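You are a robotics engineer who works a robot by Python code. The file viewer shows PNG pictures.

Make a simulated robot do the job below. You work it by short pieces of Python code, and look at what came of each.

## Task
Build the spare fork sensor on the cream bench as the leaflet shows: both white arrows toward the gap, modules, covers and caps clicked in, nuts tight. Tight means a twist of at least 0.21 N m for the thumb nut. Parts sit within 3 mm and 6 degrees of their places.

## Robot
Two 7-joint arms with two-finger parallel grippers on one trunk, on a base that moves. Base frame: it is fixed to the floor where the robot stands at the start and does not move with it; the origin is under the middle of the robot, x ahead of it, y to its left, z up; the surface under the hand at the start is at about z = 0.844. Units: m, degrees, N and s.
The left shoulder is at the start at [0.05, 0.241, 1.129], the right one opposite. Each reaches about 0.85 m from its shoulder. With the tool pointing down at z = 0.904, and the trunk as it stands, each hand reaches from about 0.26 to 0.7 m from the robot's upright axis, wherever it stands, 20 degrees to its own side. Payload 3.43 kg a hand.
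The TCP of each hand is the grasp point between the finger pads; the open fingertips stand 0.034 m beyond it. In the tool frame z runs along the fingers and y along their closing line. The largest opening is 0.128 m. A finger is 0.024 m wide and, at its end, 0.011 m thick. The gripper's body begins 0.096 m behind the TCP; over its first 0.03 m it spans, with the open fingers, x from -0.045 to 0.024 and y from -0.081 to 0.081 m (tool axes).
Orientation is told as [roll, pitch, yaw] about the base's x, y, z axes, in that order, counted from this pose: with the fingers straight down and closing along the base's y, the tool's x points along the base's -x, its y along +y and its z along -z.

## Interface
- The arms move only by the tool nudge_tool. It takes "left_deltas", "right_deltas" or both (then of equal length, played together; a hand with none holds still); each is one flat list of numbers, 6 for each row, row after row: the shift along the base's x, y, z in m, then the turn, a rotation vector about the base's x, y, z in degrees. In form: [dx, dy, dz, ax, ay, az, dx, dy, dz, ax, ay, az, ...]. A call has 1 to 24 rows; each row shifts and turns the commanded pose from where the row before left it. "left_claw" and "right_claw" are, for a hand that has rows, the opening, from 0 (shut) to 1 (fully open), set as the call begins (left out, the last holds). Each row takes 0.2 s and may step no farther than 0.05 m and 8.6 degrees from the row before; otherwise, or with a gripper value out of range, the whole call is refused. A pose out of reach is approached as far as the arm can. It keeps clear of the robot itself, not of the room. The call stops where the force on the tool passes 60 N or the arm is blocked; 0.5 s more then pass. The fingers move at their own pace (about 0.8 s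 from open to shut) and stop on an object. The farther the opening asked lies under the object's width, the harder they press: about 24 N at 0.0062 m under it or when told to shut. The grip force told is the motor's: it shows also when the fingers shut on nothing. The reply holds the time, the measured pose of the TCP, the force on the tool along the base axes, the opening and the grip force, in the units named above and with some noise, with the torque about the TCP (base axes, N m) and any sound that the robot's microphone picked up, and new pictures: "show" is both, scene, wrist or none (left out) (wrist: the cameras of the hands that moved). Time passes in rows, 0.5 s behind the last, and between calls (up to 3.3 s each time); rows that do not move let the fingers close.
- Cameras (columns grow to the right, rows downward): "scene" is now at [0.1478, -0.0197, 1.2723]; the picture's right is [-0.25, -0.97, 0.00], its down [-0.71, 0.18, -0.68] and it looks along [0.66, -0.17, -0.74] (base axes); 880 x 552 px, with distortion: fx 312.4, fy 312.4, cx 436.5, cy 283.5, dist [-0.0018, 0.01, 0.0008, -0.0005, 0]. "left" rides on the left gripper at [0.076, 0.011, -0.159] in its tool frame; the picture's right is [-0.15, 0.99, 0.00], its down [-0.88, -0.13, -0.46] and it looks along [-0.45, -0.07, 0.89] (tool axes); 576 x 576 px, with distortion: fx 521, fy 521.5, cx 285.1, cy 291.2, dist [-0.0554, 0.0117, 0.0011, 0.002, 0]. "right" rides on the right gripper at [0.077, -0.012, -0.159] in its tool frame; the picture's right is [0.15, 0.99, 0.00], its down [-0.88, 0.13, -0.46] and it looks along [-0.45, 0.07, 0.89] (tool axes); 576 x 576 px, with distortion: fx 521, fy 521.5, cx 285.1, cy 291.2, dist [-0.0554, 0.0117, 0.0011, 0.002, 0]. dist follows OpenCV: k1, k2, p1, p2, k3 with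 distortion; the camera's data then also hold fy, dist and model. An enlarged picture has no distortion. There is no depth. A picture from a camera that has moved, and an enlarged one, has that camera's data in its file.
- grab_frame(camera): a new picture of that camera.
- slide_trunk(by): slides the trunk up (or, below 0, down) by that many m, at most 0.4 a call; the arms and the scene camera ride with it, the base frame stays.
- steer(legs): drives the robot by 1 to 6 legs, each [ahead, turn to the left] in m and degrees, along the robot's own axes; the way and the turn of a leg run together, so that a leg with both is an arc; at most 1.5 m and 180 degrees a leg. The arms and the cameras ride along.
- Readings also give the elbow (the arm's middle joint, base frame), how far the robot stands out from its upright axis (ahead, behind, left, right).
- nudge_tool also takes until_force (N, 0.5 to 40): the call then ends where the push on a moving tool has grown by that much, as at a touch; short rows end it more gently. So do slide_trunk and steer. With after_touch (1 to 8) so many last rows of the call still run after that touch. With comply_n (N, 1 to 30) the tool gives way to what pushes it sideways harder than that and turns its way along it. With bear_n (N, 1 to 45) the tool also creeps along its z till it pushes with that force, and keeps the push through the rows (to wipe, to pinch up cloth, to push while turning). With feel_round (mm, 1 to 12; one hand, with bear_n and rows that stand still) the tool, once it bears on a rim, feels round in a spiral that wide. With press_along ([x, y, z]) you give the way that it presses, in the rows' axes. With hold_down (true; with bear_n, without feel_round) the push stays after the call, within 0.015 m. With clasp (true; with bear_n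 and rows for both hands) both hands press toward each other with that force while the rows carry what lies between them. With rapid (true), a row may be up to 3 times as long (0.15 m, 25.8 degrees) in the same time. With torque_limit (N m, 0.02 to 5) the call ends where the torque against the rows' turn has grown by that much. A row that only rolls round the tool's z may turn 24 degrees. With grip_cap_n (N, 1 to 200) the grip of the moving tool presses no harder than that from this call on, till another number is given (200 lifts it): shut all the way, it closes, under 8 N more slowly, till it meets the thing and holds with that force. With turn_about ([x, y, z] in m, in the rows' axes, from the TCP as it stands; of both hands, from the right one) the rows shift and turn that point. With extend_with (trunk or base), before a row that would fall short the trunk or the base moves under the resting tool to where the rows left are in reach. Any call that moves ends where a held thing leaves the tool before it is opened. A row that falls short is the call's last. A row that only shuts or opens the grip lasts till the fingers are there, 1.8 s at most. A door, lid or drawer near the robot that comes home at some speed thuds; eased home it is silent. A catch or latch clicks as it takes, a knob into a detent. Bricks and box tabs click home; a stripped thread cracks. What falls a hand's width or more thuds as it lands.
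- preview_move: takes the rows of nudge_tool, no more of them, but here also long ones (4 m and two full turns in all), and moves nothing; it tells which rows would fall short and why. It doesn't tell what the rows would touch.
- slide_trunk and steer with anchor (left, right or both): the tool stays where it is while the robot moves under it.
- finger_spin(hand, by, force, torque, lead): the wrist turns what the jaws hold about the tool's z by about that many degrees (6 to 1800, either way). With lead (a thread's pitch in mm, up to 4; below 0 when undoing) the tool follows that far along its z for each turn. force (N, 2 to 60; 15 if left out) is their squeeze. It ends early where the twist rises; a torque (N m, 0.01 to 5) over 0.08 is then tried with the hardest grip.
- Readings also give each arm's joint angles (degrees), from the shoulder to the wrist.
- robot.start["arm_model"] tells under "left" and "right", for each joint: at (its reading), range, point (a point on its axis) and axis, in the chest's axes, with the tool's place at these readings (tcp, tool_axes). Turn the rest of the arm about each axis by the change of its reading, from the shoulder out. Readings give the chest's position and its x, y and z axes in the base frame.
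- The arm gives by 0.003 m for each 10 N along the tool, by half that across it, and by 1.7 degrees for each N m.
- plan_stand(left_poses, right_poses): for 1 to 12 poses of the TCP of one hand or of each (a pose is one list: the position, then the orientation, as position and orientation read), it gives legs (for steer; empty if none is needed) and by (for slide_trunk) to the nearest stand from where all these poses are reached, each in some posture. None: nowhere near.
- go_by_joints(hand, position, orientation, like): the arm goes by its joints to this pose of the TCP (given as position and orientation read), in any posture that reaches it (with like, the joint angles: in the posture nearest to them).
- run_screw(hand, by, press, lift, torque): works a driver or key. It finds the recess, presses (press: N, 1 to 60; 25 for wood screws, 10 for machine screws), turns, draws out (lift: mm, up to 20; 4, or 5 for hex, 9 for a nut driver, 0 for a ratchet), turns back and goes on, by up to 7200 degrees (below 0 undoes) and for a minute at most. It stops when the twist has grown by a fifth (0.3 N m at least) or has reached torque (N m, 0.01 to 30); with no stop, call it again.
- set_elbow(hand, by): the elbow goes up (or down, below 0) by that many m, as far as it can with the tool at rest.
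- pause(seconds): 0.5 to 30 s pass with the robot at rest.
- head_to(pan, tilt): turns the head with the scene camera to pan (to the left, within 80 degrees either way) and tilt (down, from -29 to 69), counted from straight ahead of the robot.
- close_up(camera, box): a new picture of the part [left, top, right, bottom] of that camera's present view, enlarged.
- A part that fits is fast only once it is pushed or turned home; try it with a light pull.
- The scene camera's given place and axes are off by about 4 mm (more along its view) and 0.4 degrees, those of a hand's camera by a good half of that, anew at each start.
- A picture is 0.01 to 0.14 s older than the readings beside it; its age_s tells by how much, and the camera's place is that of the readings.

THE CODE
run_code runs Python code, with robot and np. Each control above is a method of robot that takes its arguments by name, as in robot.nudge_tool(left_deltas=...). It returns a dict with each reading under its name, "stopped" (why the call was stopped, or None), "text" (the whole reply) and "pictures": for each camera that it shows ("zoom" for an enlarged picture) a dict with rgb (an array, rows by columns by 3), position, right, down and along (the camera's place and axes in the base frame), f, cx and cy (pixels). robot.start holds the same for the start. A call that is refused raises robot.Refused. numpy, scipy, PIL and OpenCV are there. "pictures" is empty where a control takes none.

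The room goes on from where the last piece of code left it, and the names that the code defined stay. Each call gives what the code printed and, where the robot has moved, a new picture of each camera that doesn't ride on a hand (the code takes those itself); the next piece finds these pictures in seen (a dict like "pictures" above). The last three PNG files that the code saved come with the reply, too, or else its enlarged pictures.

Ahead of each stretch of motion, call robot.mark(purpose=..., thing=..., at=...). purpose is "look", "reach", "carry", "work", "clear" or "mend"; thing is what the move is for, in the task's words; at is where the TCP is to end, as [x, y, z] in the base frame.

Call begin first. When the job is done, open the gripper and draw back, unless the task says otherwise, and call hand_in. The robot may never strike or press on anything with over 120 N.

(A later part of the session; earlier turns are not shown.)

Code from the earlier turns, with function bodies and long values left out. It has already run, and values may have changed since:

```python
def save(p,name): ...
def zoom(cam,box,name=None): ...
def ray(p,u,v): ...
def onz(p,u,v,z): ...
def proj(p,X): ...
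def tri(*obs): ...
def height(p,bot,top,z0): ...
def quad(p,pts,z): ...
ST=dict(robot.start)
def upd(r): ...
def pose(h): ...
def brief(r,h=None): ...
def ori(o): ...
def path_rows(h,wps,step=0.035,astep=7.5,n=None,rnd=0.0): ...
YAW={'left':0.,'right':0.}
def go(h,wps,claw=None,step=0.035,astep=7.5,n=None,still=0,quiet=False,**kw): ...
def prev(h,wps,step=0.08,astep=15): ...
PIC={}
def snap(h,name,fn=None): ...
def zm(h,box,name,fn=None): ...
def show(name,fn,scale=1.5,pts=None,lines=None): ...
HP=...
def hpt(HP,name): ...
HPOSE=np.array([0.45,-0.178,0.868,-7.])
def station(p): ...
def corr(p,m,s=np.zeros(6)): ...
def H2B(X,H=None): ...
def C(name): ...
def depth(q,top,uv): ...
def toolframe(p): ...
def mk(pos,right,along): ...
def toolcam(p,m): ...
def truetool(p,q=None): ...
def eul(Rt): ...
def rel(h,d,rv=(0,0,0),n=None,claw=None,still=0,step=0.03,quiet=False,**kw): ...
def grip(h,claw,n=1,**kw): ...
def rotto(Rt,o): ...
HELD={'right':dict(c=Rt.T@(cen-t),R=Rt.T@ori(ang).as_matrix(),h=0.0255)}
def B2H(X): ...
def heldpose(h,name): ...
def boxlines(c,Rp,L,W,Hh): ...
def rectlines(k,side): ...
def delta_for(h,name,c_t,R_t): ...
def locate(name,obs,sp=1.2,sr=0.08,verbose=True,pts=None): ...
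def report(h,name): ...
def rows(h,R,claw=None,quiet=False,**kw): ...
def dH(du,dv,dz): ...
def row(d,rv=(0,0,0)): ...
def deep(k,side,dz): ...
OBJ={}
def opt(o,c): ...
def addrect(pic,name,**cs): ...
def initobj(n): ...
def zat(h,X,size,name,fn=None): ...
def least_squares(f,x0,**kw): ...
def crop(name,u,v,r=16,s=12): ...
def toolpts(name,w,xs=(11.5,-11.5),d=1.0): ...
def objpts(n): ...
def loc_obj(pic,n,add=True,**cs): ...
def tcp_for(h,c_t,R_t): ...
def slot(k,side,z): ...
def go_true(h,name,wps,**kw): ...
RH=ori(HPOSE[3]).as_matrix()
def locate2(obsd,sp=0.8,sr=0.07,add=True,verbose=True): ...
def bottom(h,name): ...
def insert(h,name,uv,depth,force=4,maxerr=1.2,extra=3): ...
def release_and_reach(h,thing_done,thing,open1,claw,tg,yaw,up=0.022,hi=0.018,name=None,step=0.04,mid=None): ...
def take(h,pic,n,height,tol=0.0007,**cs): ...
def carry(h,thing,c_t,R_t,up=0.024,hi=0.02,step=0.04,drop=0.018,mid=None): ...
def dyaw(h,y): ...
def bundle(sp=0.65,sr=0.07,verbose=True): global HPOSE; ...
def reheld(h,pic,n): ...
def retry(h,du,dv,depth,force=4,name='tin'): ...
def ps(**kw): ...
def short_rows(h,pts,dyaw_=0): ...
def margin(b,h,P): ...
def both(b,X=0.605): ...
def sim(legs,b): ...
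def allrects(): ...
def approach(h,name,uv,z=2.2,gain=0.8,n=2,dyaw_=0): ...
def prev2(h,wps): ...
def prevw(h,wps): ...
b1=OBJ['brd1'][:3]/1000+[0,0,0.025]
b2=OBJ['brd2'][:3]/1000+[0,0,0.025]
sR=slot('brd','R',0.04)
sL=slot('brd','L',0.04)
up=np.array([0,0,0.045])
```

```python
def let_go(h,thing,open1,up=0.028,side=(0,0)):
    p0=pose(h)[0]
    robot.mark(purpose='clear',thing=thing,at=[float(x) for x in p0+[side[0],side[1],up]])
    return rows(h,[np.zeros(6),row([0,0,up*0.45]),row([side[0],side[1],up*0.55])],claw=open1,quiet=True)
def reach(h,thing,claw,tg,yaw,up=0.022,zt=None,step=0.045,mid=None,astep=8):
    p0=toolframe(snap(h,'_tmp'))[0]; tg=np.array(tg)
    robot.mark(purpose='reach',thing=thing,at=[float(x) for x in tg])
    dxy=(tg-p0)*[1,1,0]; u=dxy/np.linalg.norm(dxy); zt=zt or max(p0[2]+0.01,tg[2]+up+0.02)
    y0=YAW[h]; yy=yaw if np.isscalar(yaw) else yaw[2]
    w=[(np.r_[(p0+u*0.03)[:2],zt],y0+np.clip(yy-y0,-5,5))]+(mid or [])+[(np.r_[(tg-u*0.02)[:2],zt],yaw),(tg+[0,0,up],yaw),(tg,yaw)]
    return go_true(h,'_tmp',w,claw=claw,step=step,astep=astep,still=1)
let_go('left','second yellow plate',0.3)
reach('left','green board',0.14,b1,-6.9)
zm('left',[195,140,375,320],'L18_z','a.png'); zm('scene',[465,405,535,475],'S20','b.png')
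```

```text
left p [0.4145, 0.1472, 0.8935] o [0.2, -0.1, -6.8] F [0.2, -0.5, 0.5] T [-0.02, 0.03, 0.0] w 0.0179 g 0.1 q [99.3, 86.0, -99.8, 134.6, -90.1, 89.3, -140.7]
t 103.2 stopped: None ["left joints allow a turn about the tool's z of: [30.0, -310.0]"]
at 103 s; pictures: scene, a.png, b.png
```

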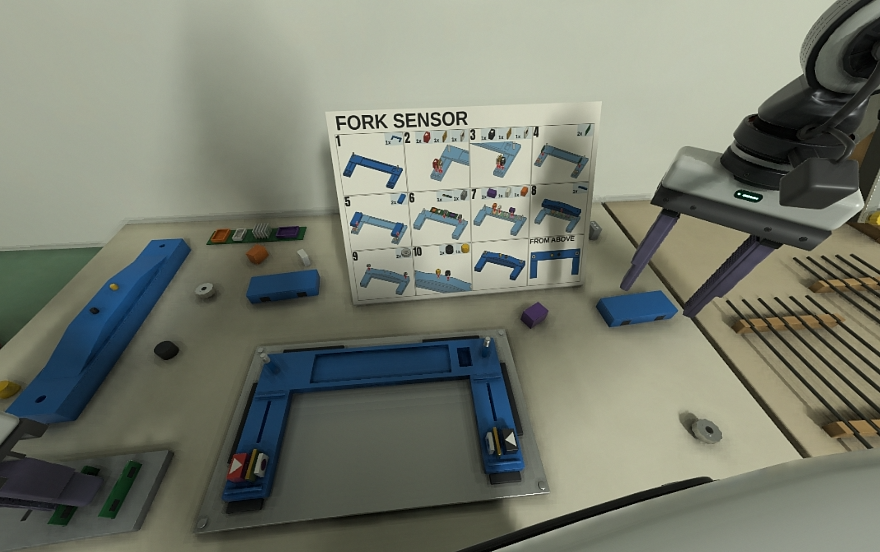

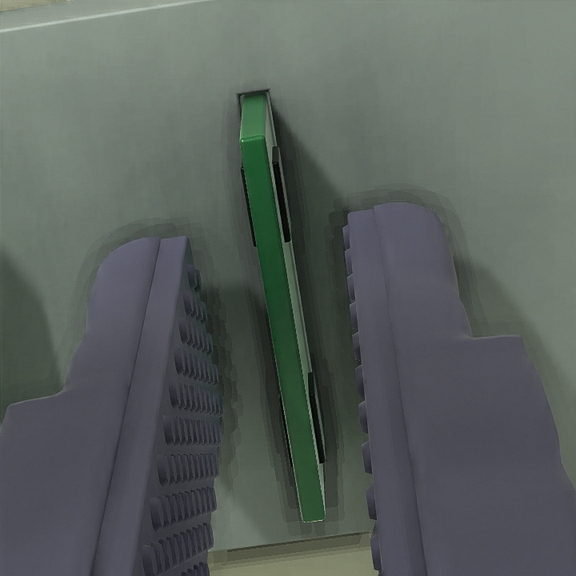

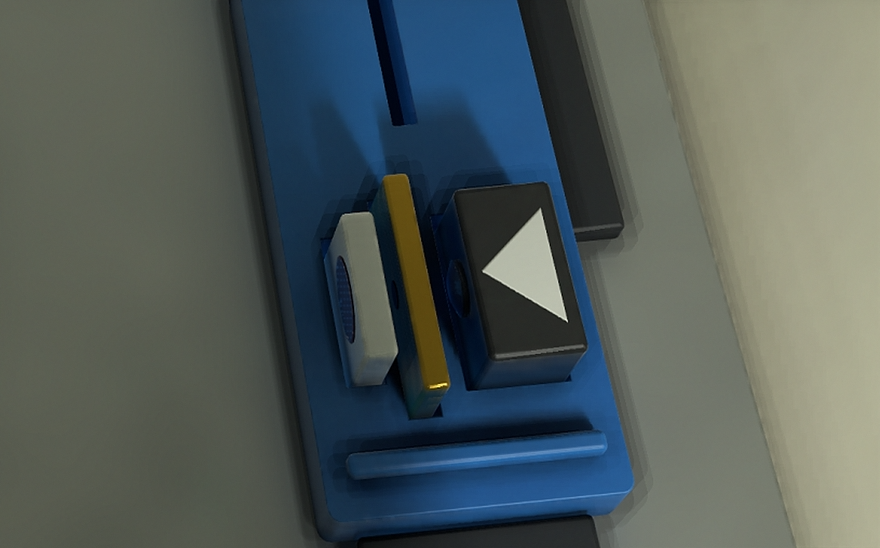

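```python
take('left','L18_z','brd1',0.025,fr=(240,139),fl=(266,136),bl=(326,520),br=(303,523))
zm('left',[195,140,375,320],'L19_z','b.png')
t,Rt=truetool(PIC['L18_z']); HELD['left']['R']=Rt.T@ori(eul(Rt)[2]).as_matrix()
carry('left','green board',slot('brd','R',0.025+0.007),RH,hi=0.03,step=0.045,drop=0.016)
zm('left',[185,110,385,310],'L20_z','a.png'); zm('scene',[455,365,535,455],'S21','c.png')
```

```text
L18_z station [-0.14 -0.82 -0.68 -0.03  0.02 -0.12] res px [ 0.8  0.4  0.4 -0.2 -0.8 -0.1 -0.6 -0.1]
tool [0.4139 0.1465 0.8943] [ 0.2   0.09 -6.86] obj in tool [-0.27  0.4  25.45]
left p [0.4146, 0.1474, 0.8936] o [0.3, -0.1, -7.3] F [0.2, 0.3, 0.9] T [0.02, 0.0, 0.0] w 0.0023 g 24.4 q [99.3, 86.1, -99.7, 134.7, -90.1, 89.4, -141.1]
t 104.0 stopped: None ["left joints allow a turn about the tool's z of: [30.0, -310.0]"]
left p [0.4169, -0.3269, 0.9191] o [-0.2, -0.3, -6.7] F [0.0, -0.6, -0.7] T [-0.03, 0.0, 0.02] w 0.0023 g 23.4 q [103.7, -11.9, -95.7, 94.2, -77.5, 80.4, -84.5]
t 107.4 stopped: None ["left joints allow a turn about the tool's z of: [80.0, -160.0]"]
at 107 s; pictures: scene, b.png, a.png, c.png
```

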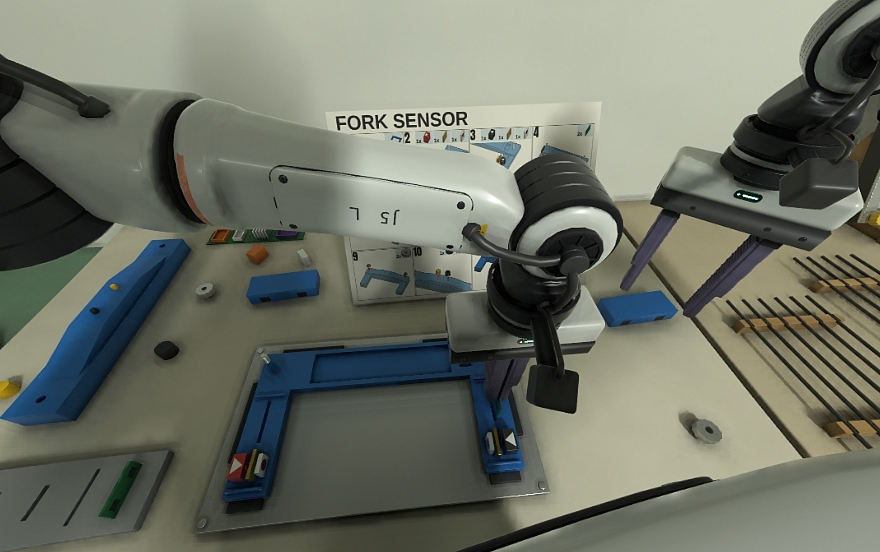

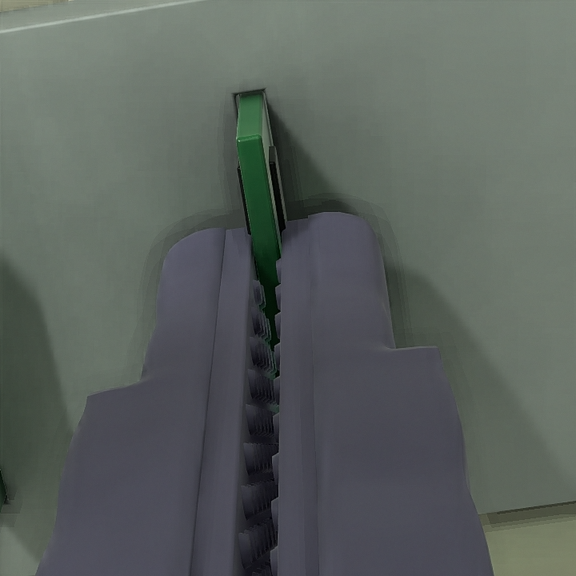

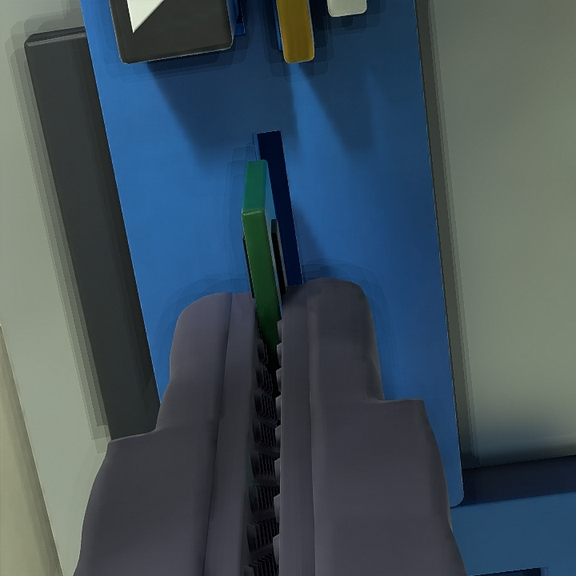

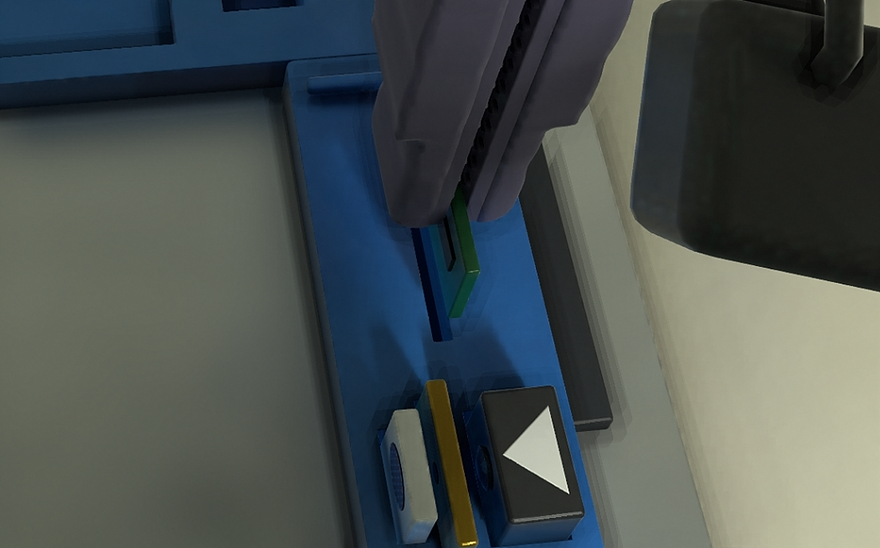

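```python
zm('left',[195,20,355,180],'L20_b','a.png')
locate2({'S21':{'brd.R.fi':(434,342),'brd.R.fo':(452,340),'b2A':(503,454),'b2B':(549,406),'b2C':(569,494),'main.0.fr':(175,44),'term.0.fl':(223,11),'term.0.fr':(304,5)}},sp=1.0)
locate2({'L20_z':{'brd.R.fo':(252,134),'brd.R.fi':(280,130),'b2B':(134,33)}},sp=1.0)
report('left','L20_z')
for a,b in[((455.5,318),(257.5,159.5)),((473.5,272),(253,210))]:
    X,e=tri((C('S21'),*a),(C('L20_z'),*b)); print(B2H(X)*1000,e)
print(HP['brd'])
c,Rp,t,Rt=heldpose('left','L20_z'); ln=boxlines(c,Rp,0.050,0.003,0.025)+rectlines('brd','R')
show(C('L20_z'),'b.png',1.5,lines=ln); show(C('S21'),'c.png',1,lines=ln)
```

```text
station [ 0.11  0.06  0.03 -0.   -0.    0.  ] res px [-0.2 -0.3  0.7 -0.  -0.8  0.7 -0.6 -1.4  0.9  0.7  0.6 -0.4  0.1  0.4 -0.8  0.1]
station [-1.03  0.51  0.54  0.02  0.01  0.  ] res px [ 0.7  0.1 -0.   0.2 -0.6 -0.3]
tool [ 0.4158 -0.3279  0.9208] [-0.27 -0.15 -6.56] | bottom in H [  -8.42 -147.59    8.55] rot in H [-0.46 -0.24  0.24]
[ -34.2554 -147.4361    9.5144] [0.12, 0.12]
[ -33.7966 -147.5259   33.3831] [0.07, 0.07]
[-10.1078 146.0679  50.9532   4.0007]
at 107 s; pictures: a.png, b.png, c.png
```

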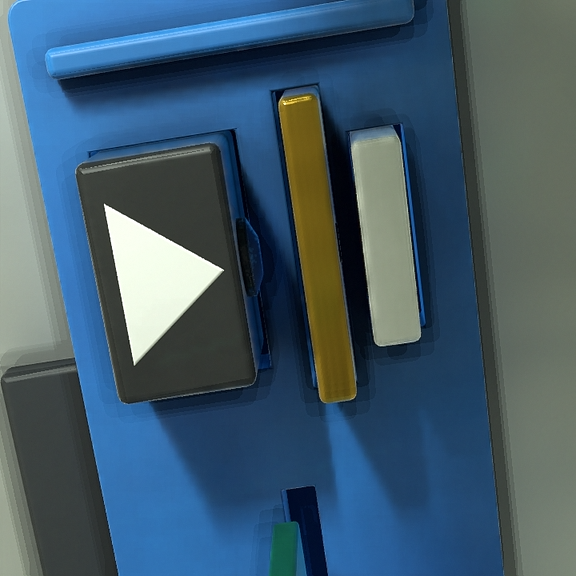

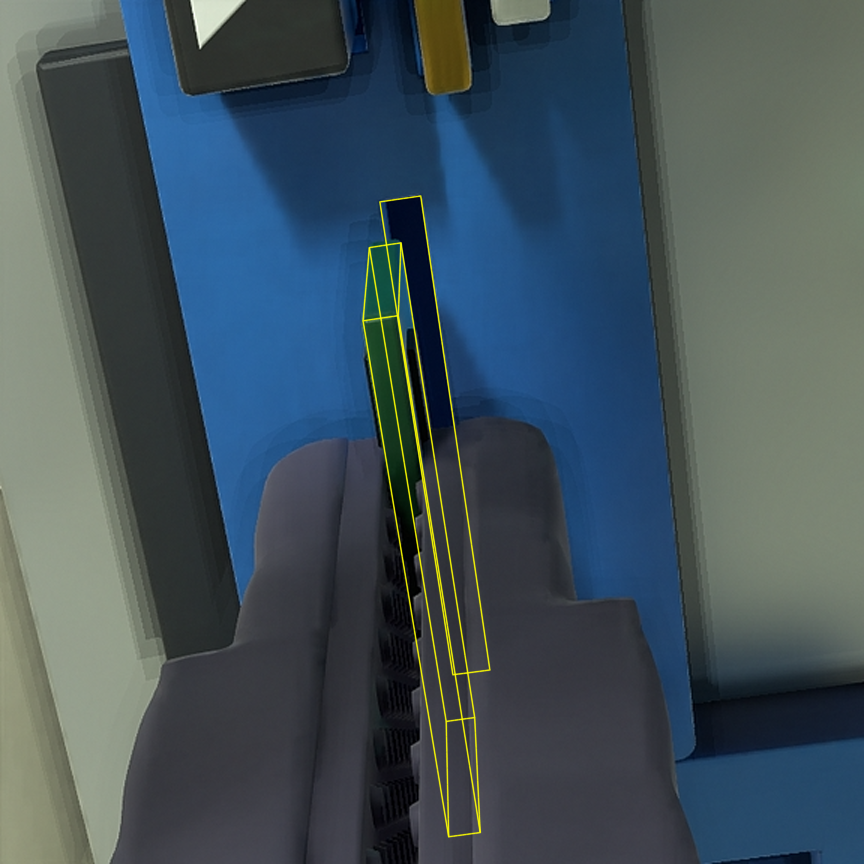

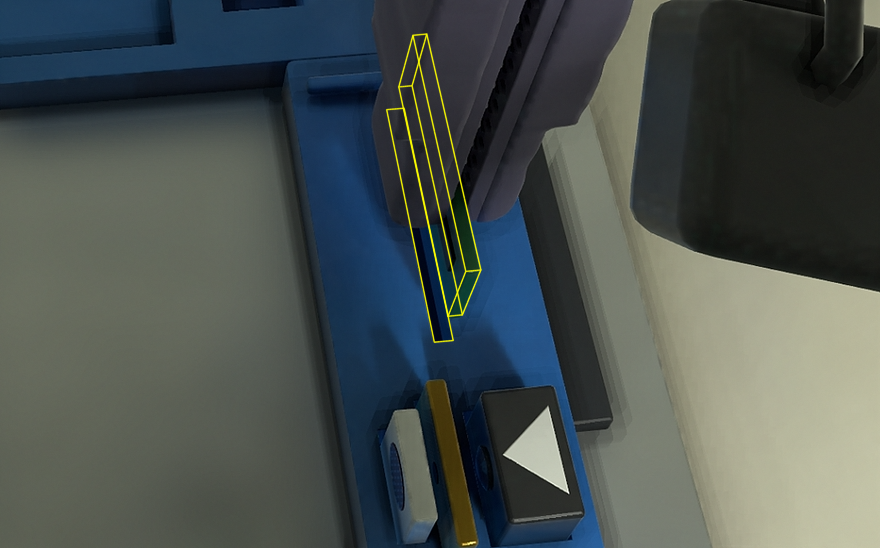

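```python
HELD['left']['c']+=np.array([0.00065,0.00015,0])
locate2({'L20_z':{'brd.R.fo':(252,134),'brd.R.fi':(280,130),'b2B':(134,33)},'L20_b':{'b2A':(225,270),'b2B':(134,366),'b2C':(104,203),'ap.R.fo':(270,90),'ap.R.fi':(318,83),'lens.R.fo':(346,130),'lens.R.fi':(400,123),'brd.R.fo':(281,490),'brd.R.fi':(315,486)}},sp=1.0)
report('left','L20_z')
approach('left','L20_z',(HP['brd'][0]-0.2,-HP['brd'][1]),gain=0.9,dyaw_=-0.2)
zm('left',[195,50,375,230],'L21_z','a.png'); zm('scene',[455,365,535,455],'S22','c.png')
```

```text
station [-1.03  0.36 -0.79  0.04 -0.07 -0.1 ] res px [ 0.9  0.2  0.3  0.2 -1.3 -0.4 -0.2 -2.2 -0.3 -0.5 -1.3 -1.7  0.5  2.  -0.   1.3  0.2  1.9  1.7 -0.   0.2  0.2 -0.2 -0.7]
tool [ 0.4159 -0.3281  0.9196] [-0.23 -0.23 -6.66] | bottom in H [  -8.81 -147.59    7.3 ] rot in H [-0.43 -0.32  0.14]
cmd [-1.18  1.52 -5.1 ]
left p [0.4157, -0.3245, 0.9144] o [-0.2, -0.3, -6.7] F [0.7, -0.3, -0.6] T [-0.01, 0.01, 0.01] w 0.0023 g 24.1 q [103.3, -11.8, -96.3, 94.9, -78.0, 79.9, -84.1]
t 108.1 stopped: None ["left joints allow a turn about the tool's z of: [80.0, -170.0]"]
at 108 s; pictures: scene, a.png, c.png
```

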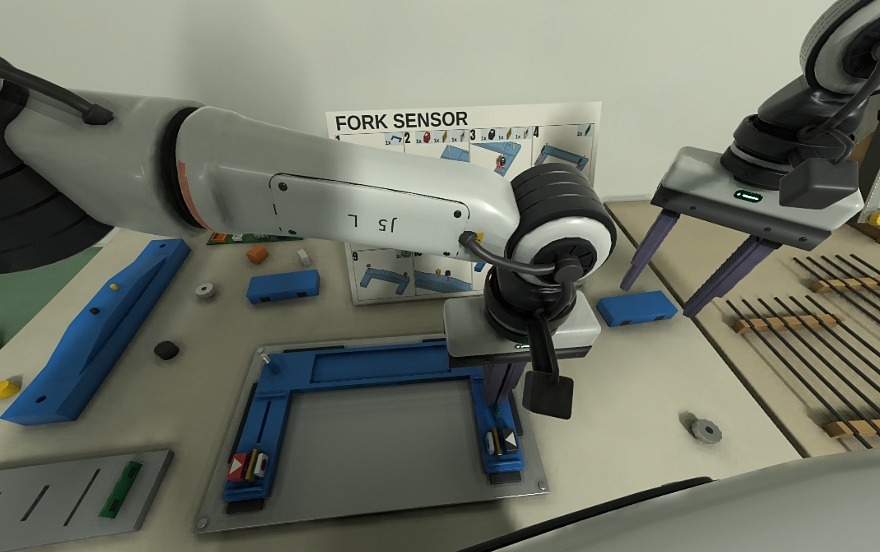

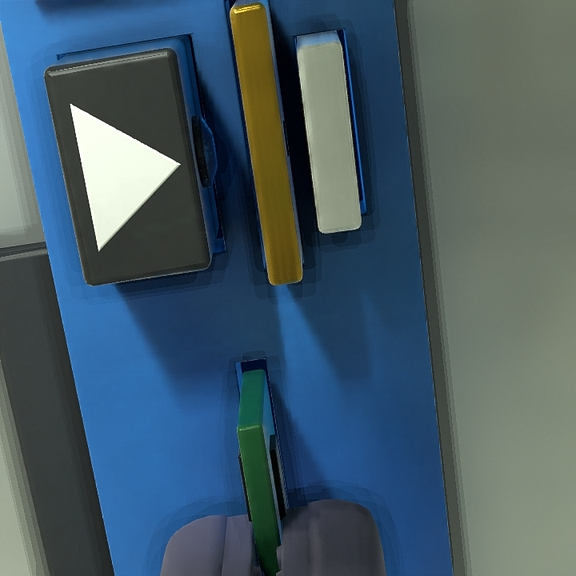

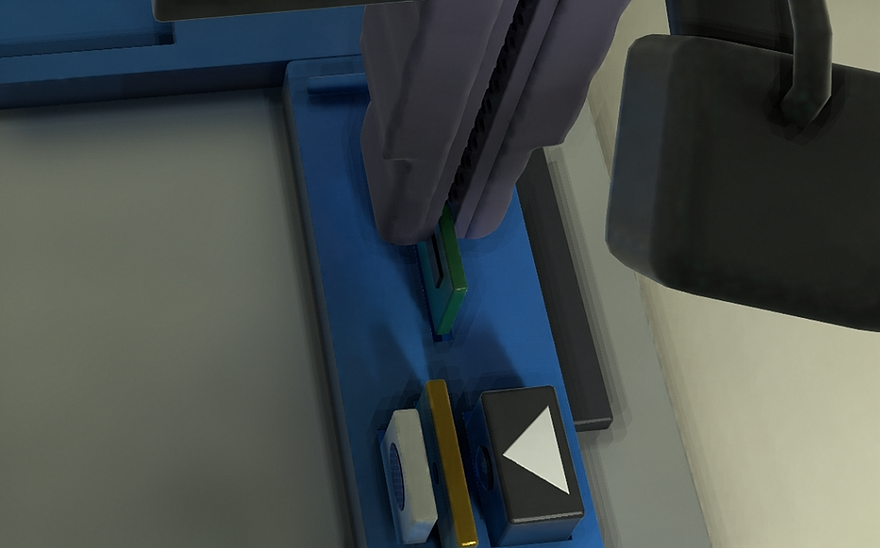

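```python
locate2({'L21_z':{'b2A':(181,164),'b2B':(98,252),'b2C':(70,103),'lens.R.fo':(294,36),'lens.R.fi':(344,29),'brd.R.fo':(235,362),'brd.R.fi':(266,358)}},sp=1.0)
locate2({'S22':{'brd.R.fi':(434,342),'brd.R.fo':(452,340),'b2A':(503,454),'b2B':(549,406),'b2C':(569,494),'main.0.fr':(175,44)}},sp=1.0)
report('left','L21_z')
X,e=tri((C('S22'),443,334),(C('L21_z'),254.5,371)); print(B2H(X)*1000,e)
b=bottom('left','L21_z'); print(B2H(onz(C('L21_z'),254.5,371,HPOSE[2]+b[2]/1000+0.0002))*1000)
```

```text
station [-1.04 -0.71 -0.91 -0.03 -0.03 -0.04] res px [ 0.6 -1.2  0.6 -0.5 -0.4 -0.8 -0.7  1.4  0.   0.4  0.1  0.7 -0.3  0.2]
station [ 0.01  0.08  0.18 -0.01 -0.01 -0.02] res px [-0.3 -0.2  0.6  0.1 -0.8  0.7 -0.7 -1.4  0.8  0.7  0.4 -0.2]
tool [ 0.4148 -0.3259  0.9147] [-0.23 -0.31 -6.63] | bottom in H [ -10.13 -145.57    2.4 ] rot in H [-0.42 -0.41  0.17]
[ -35.0405 -145.63      3.0163] [0.14, 0.14]
[ -34.8045 -145.5973    2.5988]
at 108 s; pictures: none, as the robot has not moved
```

```python
robot.mark(purpose='work',thing='green board',at=[0.4148,-0.3263,0.903])
insert('left','L21_z',(HP['brd'][0]-0.25,-HP['brd'][1]+0.05),9)
```

```text
bottom [ -10.13 -145.57    2.4 ] error [-0.23 -0.44]
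left p [0.4144, -0.3242, 0.9026] o [-0.2, -0.3, -6.7] F [0.9, -0.6, 0.1] T [0.02, -0.02, 0.01] w 0.0023 g 23.8 q [102.2, -12.0, -97.6, 95.2, -79.2, 78.8, -83.6]
t 110.5 stopped: stopped in row 9 (left hand): the force on the tool changed by as much as was asked; the commanded pose now lies on the row's line, as far along as the tool got ["left joints allow a turn about the tool's z of: [90.0, -170.0]", "stopped in row 9 (left hand): the force on the tool changed by as much as was asked; the commanded pose now lies on the row's line, as far along as the tool got"]
moved [ -1.39   0.6  -12.08] bottom z now -9.68
at 111 s; pictures: scene, a.png
```

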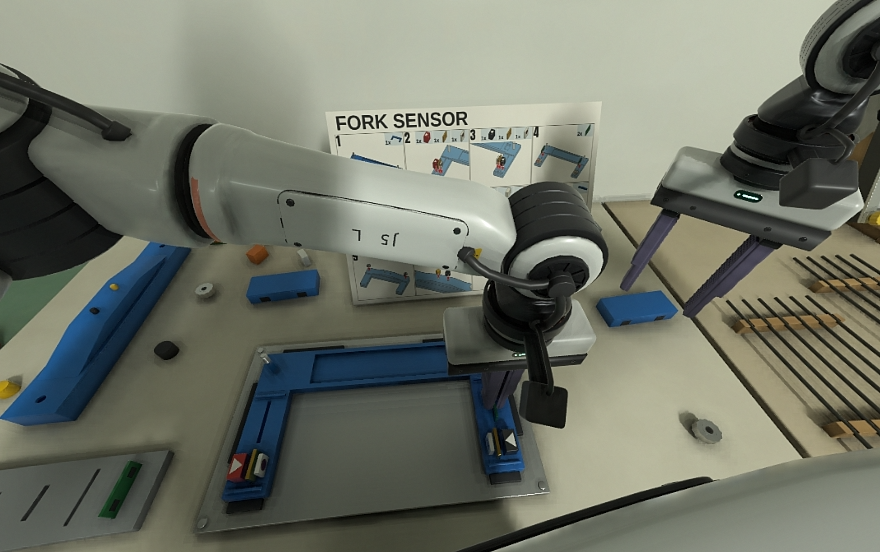

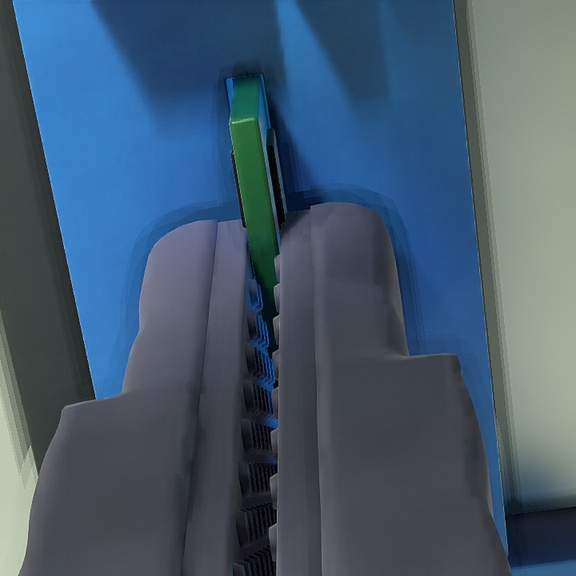

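```python
let_go('left','green board',0.14)
reach('left','second green board',0.14,b2,-6.9)
zm('left',[195,140,375,320],'L22_z','a.png'); zm('scene',[455,365,535,455],'S23','b.png')
```

```text
left p [0.4073, 0.1054, 0.8936] o [0.4, 0.2, -7.1] F [0.9, 0.8, -0.3] T [-0.03, -0.01, -0.04] w 0.0183 g 0.0 q [100.7, 79.3, -101.4, 138.7, -89.5, 88.2, -130.3]
t 115.2 stopped: None ["left joints allow a turn about the tool's z of: [40.0, -300.0]"]
at 115 s; pictures: scene, a.png, b.png
```

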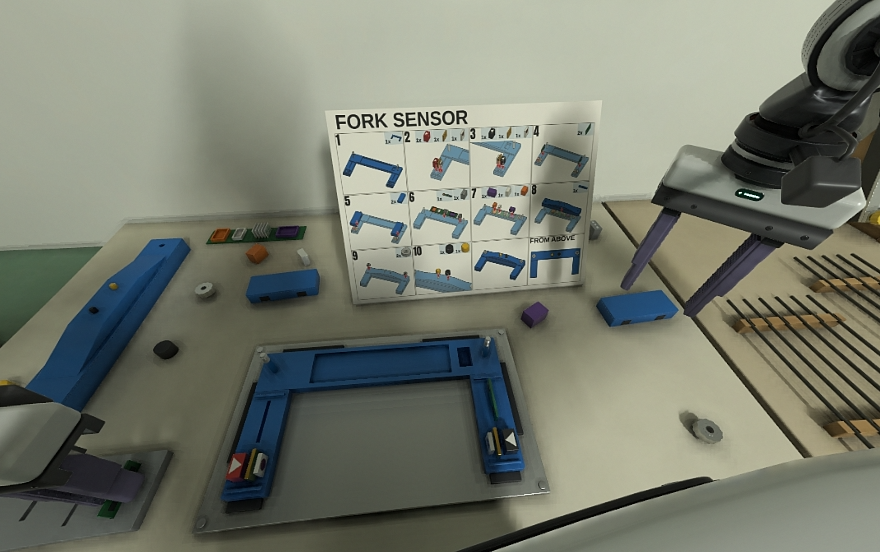

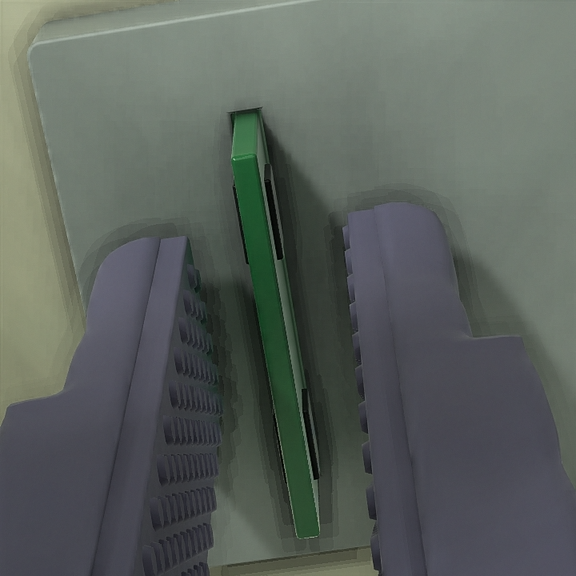

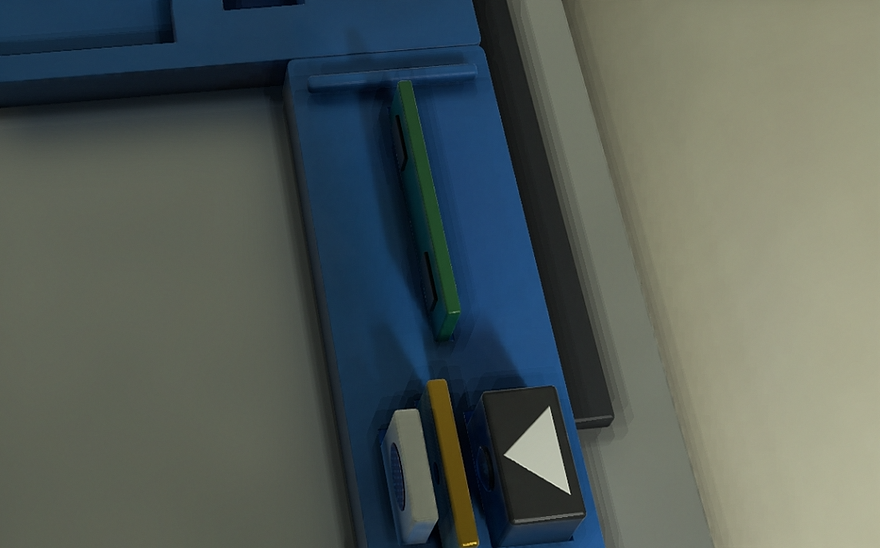

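```python
take('left','L22_z','brd2',0.025,tol=0.0009,fr=(231,157),fl=(256,154),bl=(320,537),br=(297,540))
t,Rt=truetool(PIC['L22_z']); HELD['left']['R']=Rt.T@ori(eul(Rt)[2]).as_matrix()
HELD['left']['c']+=np.array([0.0004,0.00015,0])
carry('left','second green board',slot('brd','L',0.025+0.007),RH,hi=0.02,step=0.035,drop=0.016)
zm('left',[195,50,375,230],'L23_z','a.png'); zm('scene',[220,390,300,490],'S24','c.png')
```

```text
L22_z station [-0.31 -1.15 -0.61 -0.04  0.03 -0.14] res px [ 0.3  0.5  1.  -0.3 -0.8 -0.1 -0.8 -0.1]
tool [0.4073 0.1039 0.8925] [ 0.29  0.28 -7.16] obj in tool [-1.79 -0.76 24.08]
left p [0.4074, 0.105, 0.8937] o [0.4, 0.1, -7.1] F [-0.3, -1.7, 0.0] T [-0.06, -0.02, 0.01] w 0.0019 g 24.2 q [100.7, 79.3, -101.4, 138.7, -89.4, 88.2, -130.3]
t 115.7 stopped: None ["left joints allow a turn about the tool's z of: [40.0, -300.0]"]
left p [0.4508, -0.0362, 0.9181] o [0.4, 0.1, -7.1] F [0.1, -0.6, -0.2] T [0.03, 0.02, 0.02] w 0.0019 g 23.8 q [103.1, 44.9, -98.9, 129.2, -82.5, 84.8, -106.3]
t 117.5 stopped: None ["left joints allow a turn about the tool's z of: [60.0, -280.0]"]
at 118 s; pictures: scene, a.png, c.png
```

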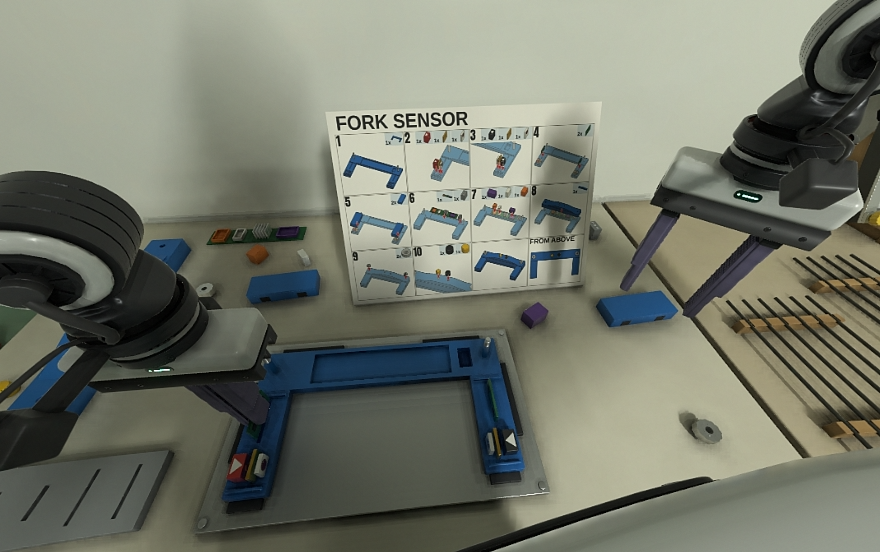

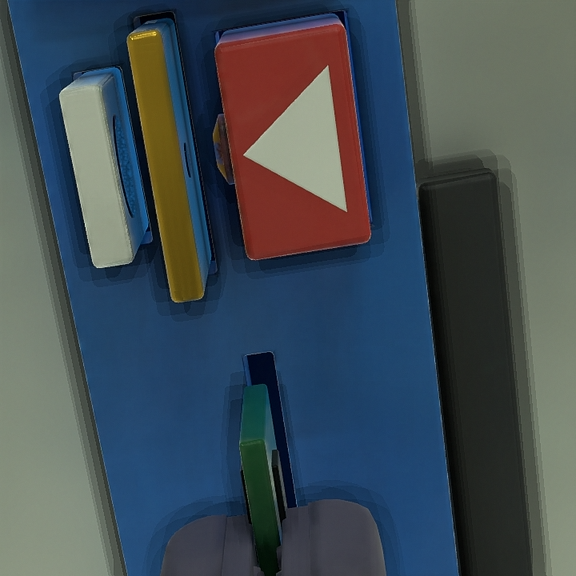

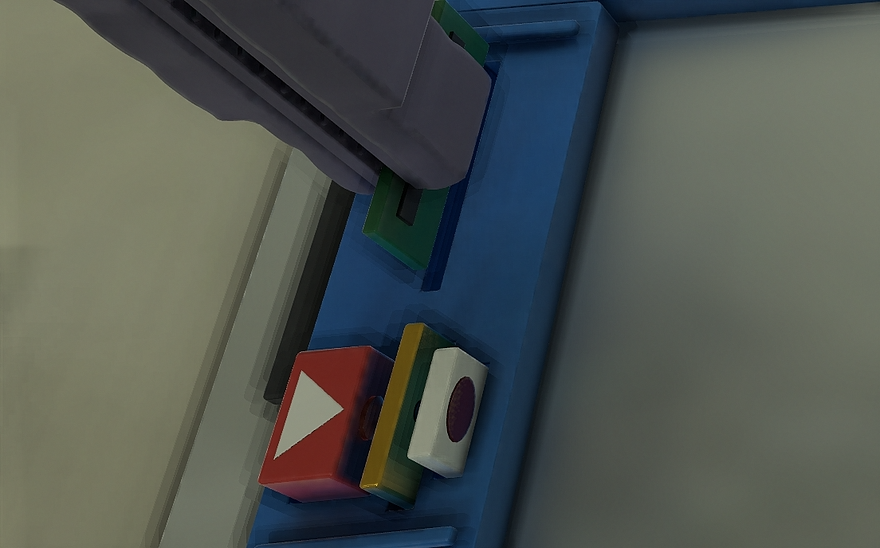

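```python
locate2({'L23_z':{'r2A':(243,155),'r2B':(328,65),'r2C':(347,213),'brd.L.fi':(243,354),'brd.L.fo':(274,351),'ap.L.fi':(134,17),'ap.L.fo':(175,11),'mod.L.fo':(346,10)}},sp=1.0)
locate2({'S24':{'r2A':(344,409),'r2B':(274,461),'r2C':(301,370),'brd.L.fo':(421,292),'brd.L.fi':(440,290),'brd.L.bi':(499,61)}},sp=1.0)
report('left','L23_z')
X,e=tri((C('S24'),429,270),(C('L23_z'),246,386)); print(B2H(X)*1000,e)
b=bottom('left','L23_z'); print(B2H(onz(C('L23_z'),256,385,HPOSE[2]+b[2]/1000+0.0002))*1000)
c,Rp,t,Rt=heldpose('left','L23_z'); ln=boxlines(c,Rp,0.050,0.003,0.025)+rectlines('brd','L')
show(C('L23_z'),'b.png',1.5,lines=ln); show(C('S24'),'c.png',1,lines=ln)
```

```text
station [-0.22 -0.09  0.61 -0.07 -0.02  0.05] res px [ 1.  -0.6  0.8 -0.6  1.4 -1.6  0.3  1.1 -0.8 -0.6 -1.7  1.2 -0.8  0.1 -0.4  1.1]
station [ 0.11  0.54  0.    0.02  0.03 -0.05] res px [-0.3  0.2 -0.4 -1.1  0.3  0.4 -0.2 -0.1 -0.4  0.1  1.6  0.4]
tool [ 0.4492 -0.0374  0.9198] [ 0.23  0.15 -7.06] | bottom in H [ -8.64 145.4    8.89] rot in H [-0.05 -0.13 -0.26]
[-33.2719 144.18     6.851 ] [0.1, 0.1]
[-33.6513 145.5795   9.0941]
at 118 s; pictures: b.png, c.png
```

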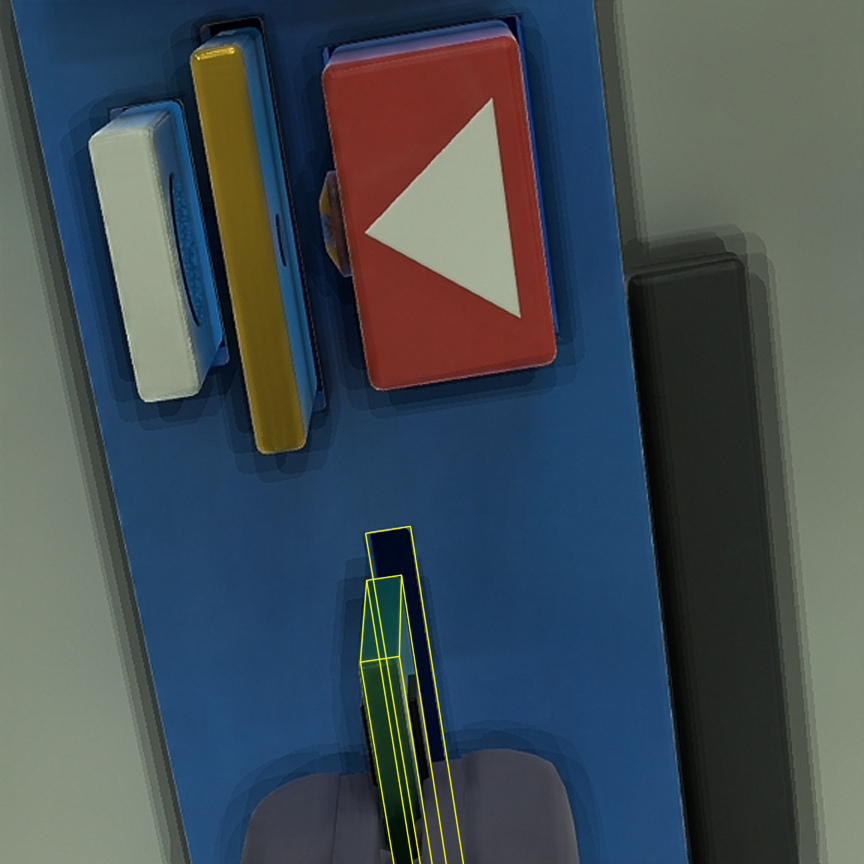

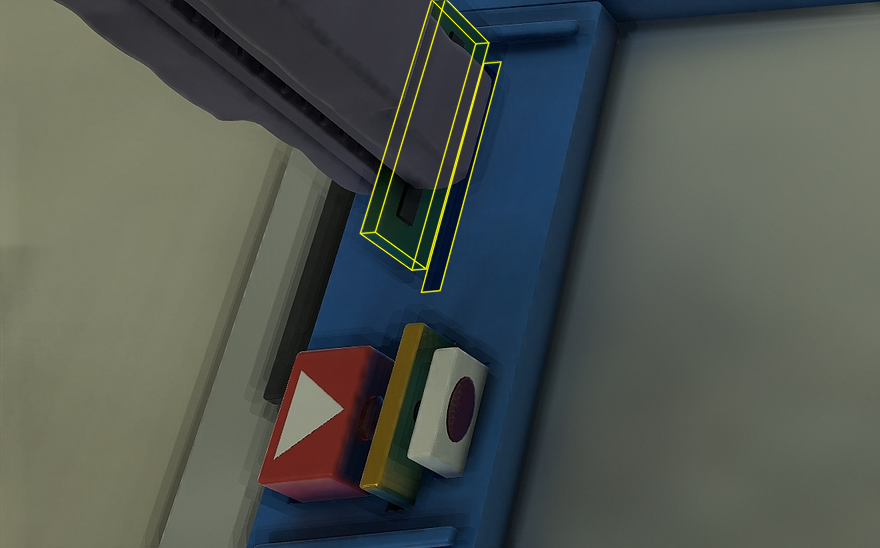

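```python
HELD['left']['c']+=np.array([-0.00015,0.00005,0.0005])
approach('left','L23_z',(HP['brd'][0]-0.2,HP['brd'][1]),gain=0.9,dyaw_=0.2)
zm('left',[195,50,375,230],'L24_z','a.png'); zm('scene',[220,390,300,490],'S25','c.png')
```

```text
cmd [-1.56  0.74 -6.19]
left p [0.4478, -0.0355, 0.9115] o [0.3, 0.2, -6.6] F [-1.1, 0.3, -0.3] T [0.0, -0.01, -0.02] w 0.0019 g 23.7 q [102.3, 45.1, -99.5, 129.7, -83.7, 84.2, -105.4]
t 118.3 stopped: None ["left joints allow a turn about the tool's z of: [60.0, -280.0]"]
at 118 s; pictures: scene, a.png, c.png
```

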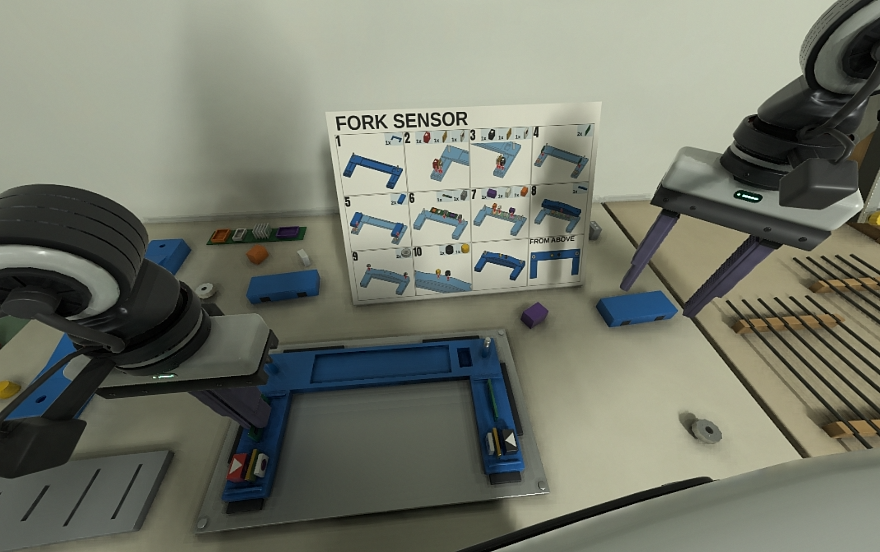

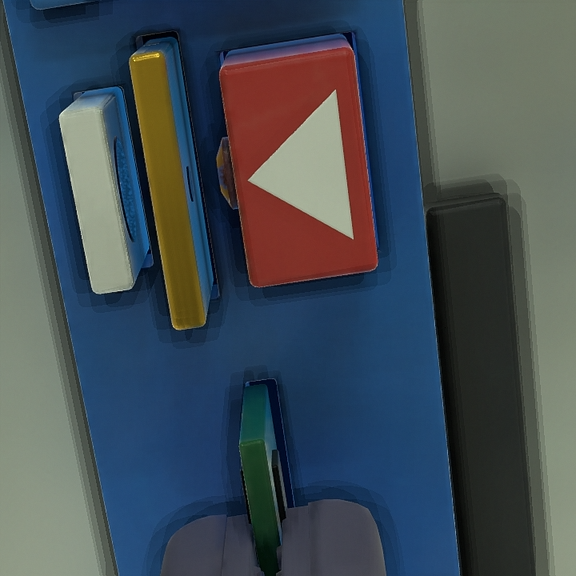

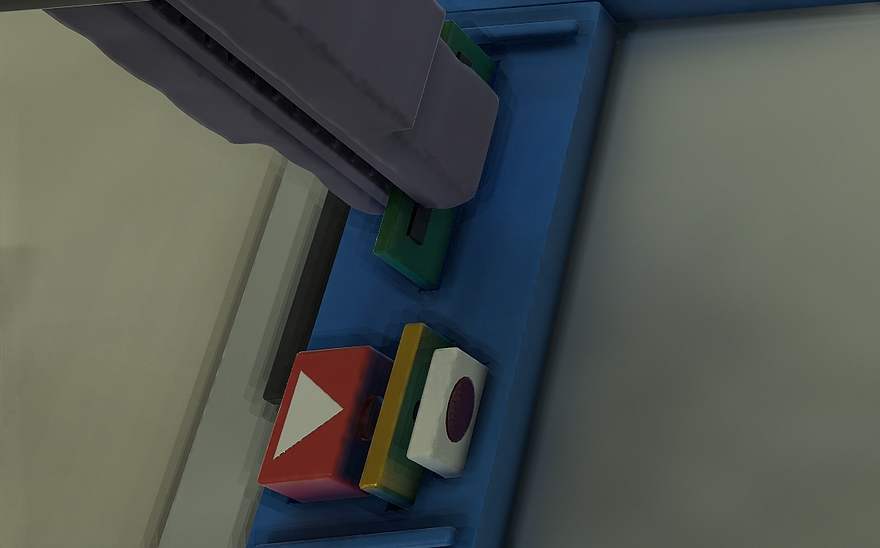

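```python
locate2({'L24_z':{'r2A':(247,180),'r2B':(335,89),'r2C':(353,240),'brd.L.fi':(244,381),'brd.L.fo':(276,378),'ap.L.fi':(135,36),'ap.L.fo':(177,30),'mod.L.fo':(354,31)}},sp=1.0)
report('left','L24_z')
robot.mark(purpose='work',thing='second green board',at=[0.448,-0.0365,0.902])
insert('left','L24_z',(HP['brd'][0]-0.1,HP['brd'][1]),9)
```

```text
station [-0.62 -0.12  0.26 -0.06 -0.02  0.04] res px [ 0.5 -0.5  0.8 -0.7  1.3 -1.1  0.3  0.9 -1.  -0.5 -1.3  0.9 -0.1  0.1 -0.8  1. ]
tool [ 0.4474 -0.0368  0.9127] [ 0.17  0.11 -6.48] | bottom in H [-10.31 145.73   1.31] rot in H [-0.12 -0.17  0.32]
bottom [-10.31 145.73   1.31] error [0.1  0.34]
left p [0.4488, -0.0365, 0.9004] o [0.3, 0.2, -6.6] F [-0.4, 0.2, 0.5] T [0.0, 0.03, -0.01] w 0.0019 g 24.3 q [100.9, 45.0, -100.3, 129.8, -85.7, 83.4, -105.2]
t 120.7 stopped: stopped in row 8 (left hand): the force on the tool changed by as much as was asked; the commanded pose now lies on the row's line, as far along as the tool got ["left joints allow a turn about the tool's z of: [60.0, -280.0]", "stopped in row 8 (left hand): the force on the tool changed by as much as was asked; the commanded pose now lies on the row's line, as far along as the tool got"]
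moved [ 0.16  0.06 -9.89] bottom z now -8.58
at 121 s; pictures: scene, a.png
```

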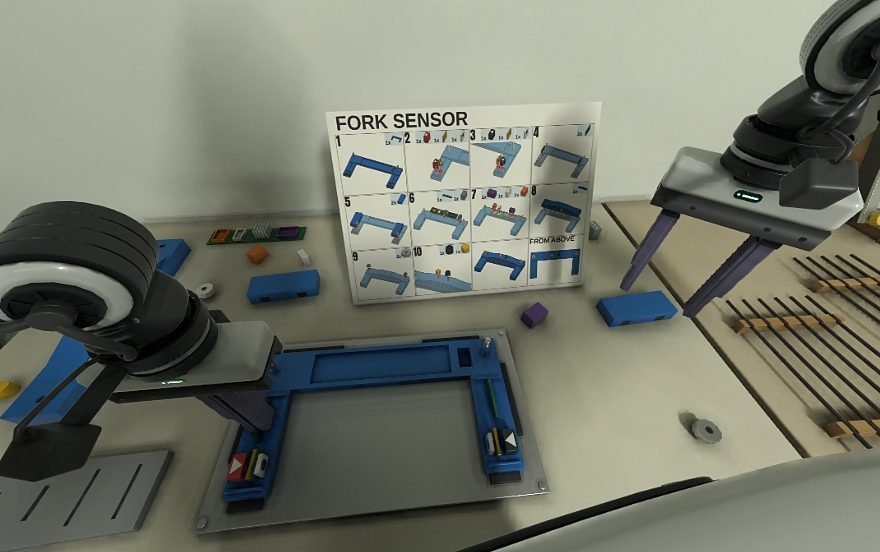

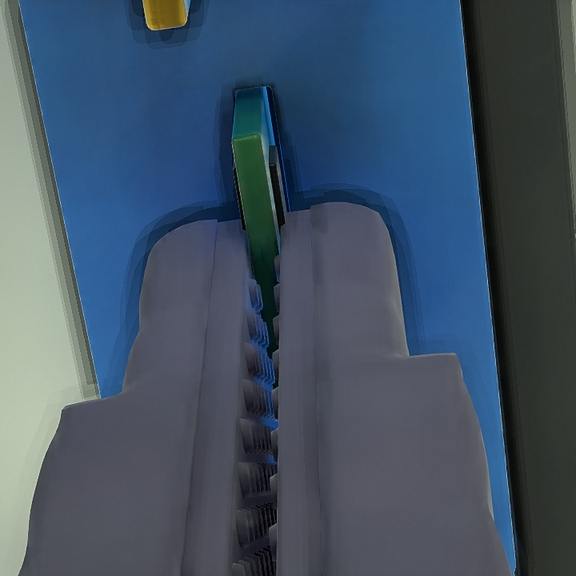

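```python
show('SA_covL','a.png',1); show('SB_covL','b.png',1); show('SB_covR','c.png',1)
```

```text
at 121 s; pictures: a.png, b.png, c.png
```

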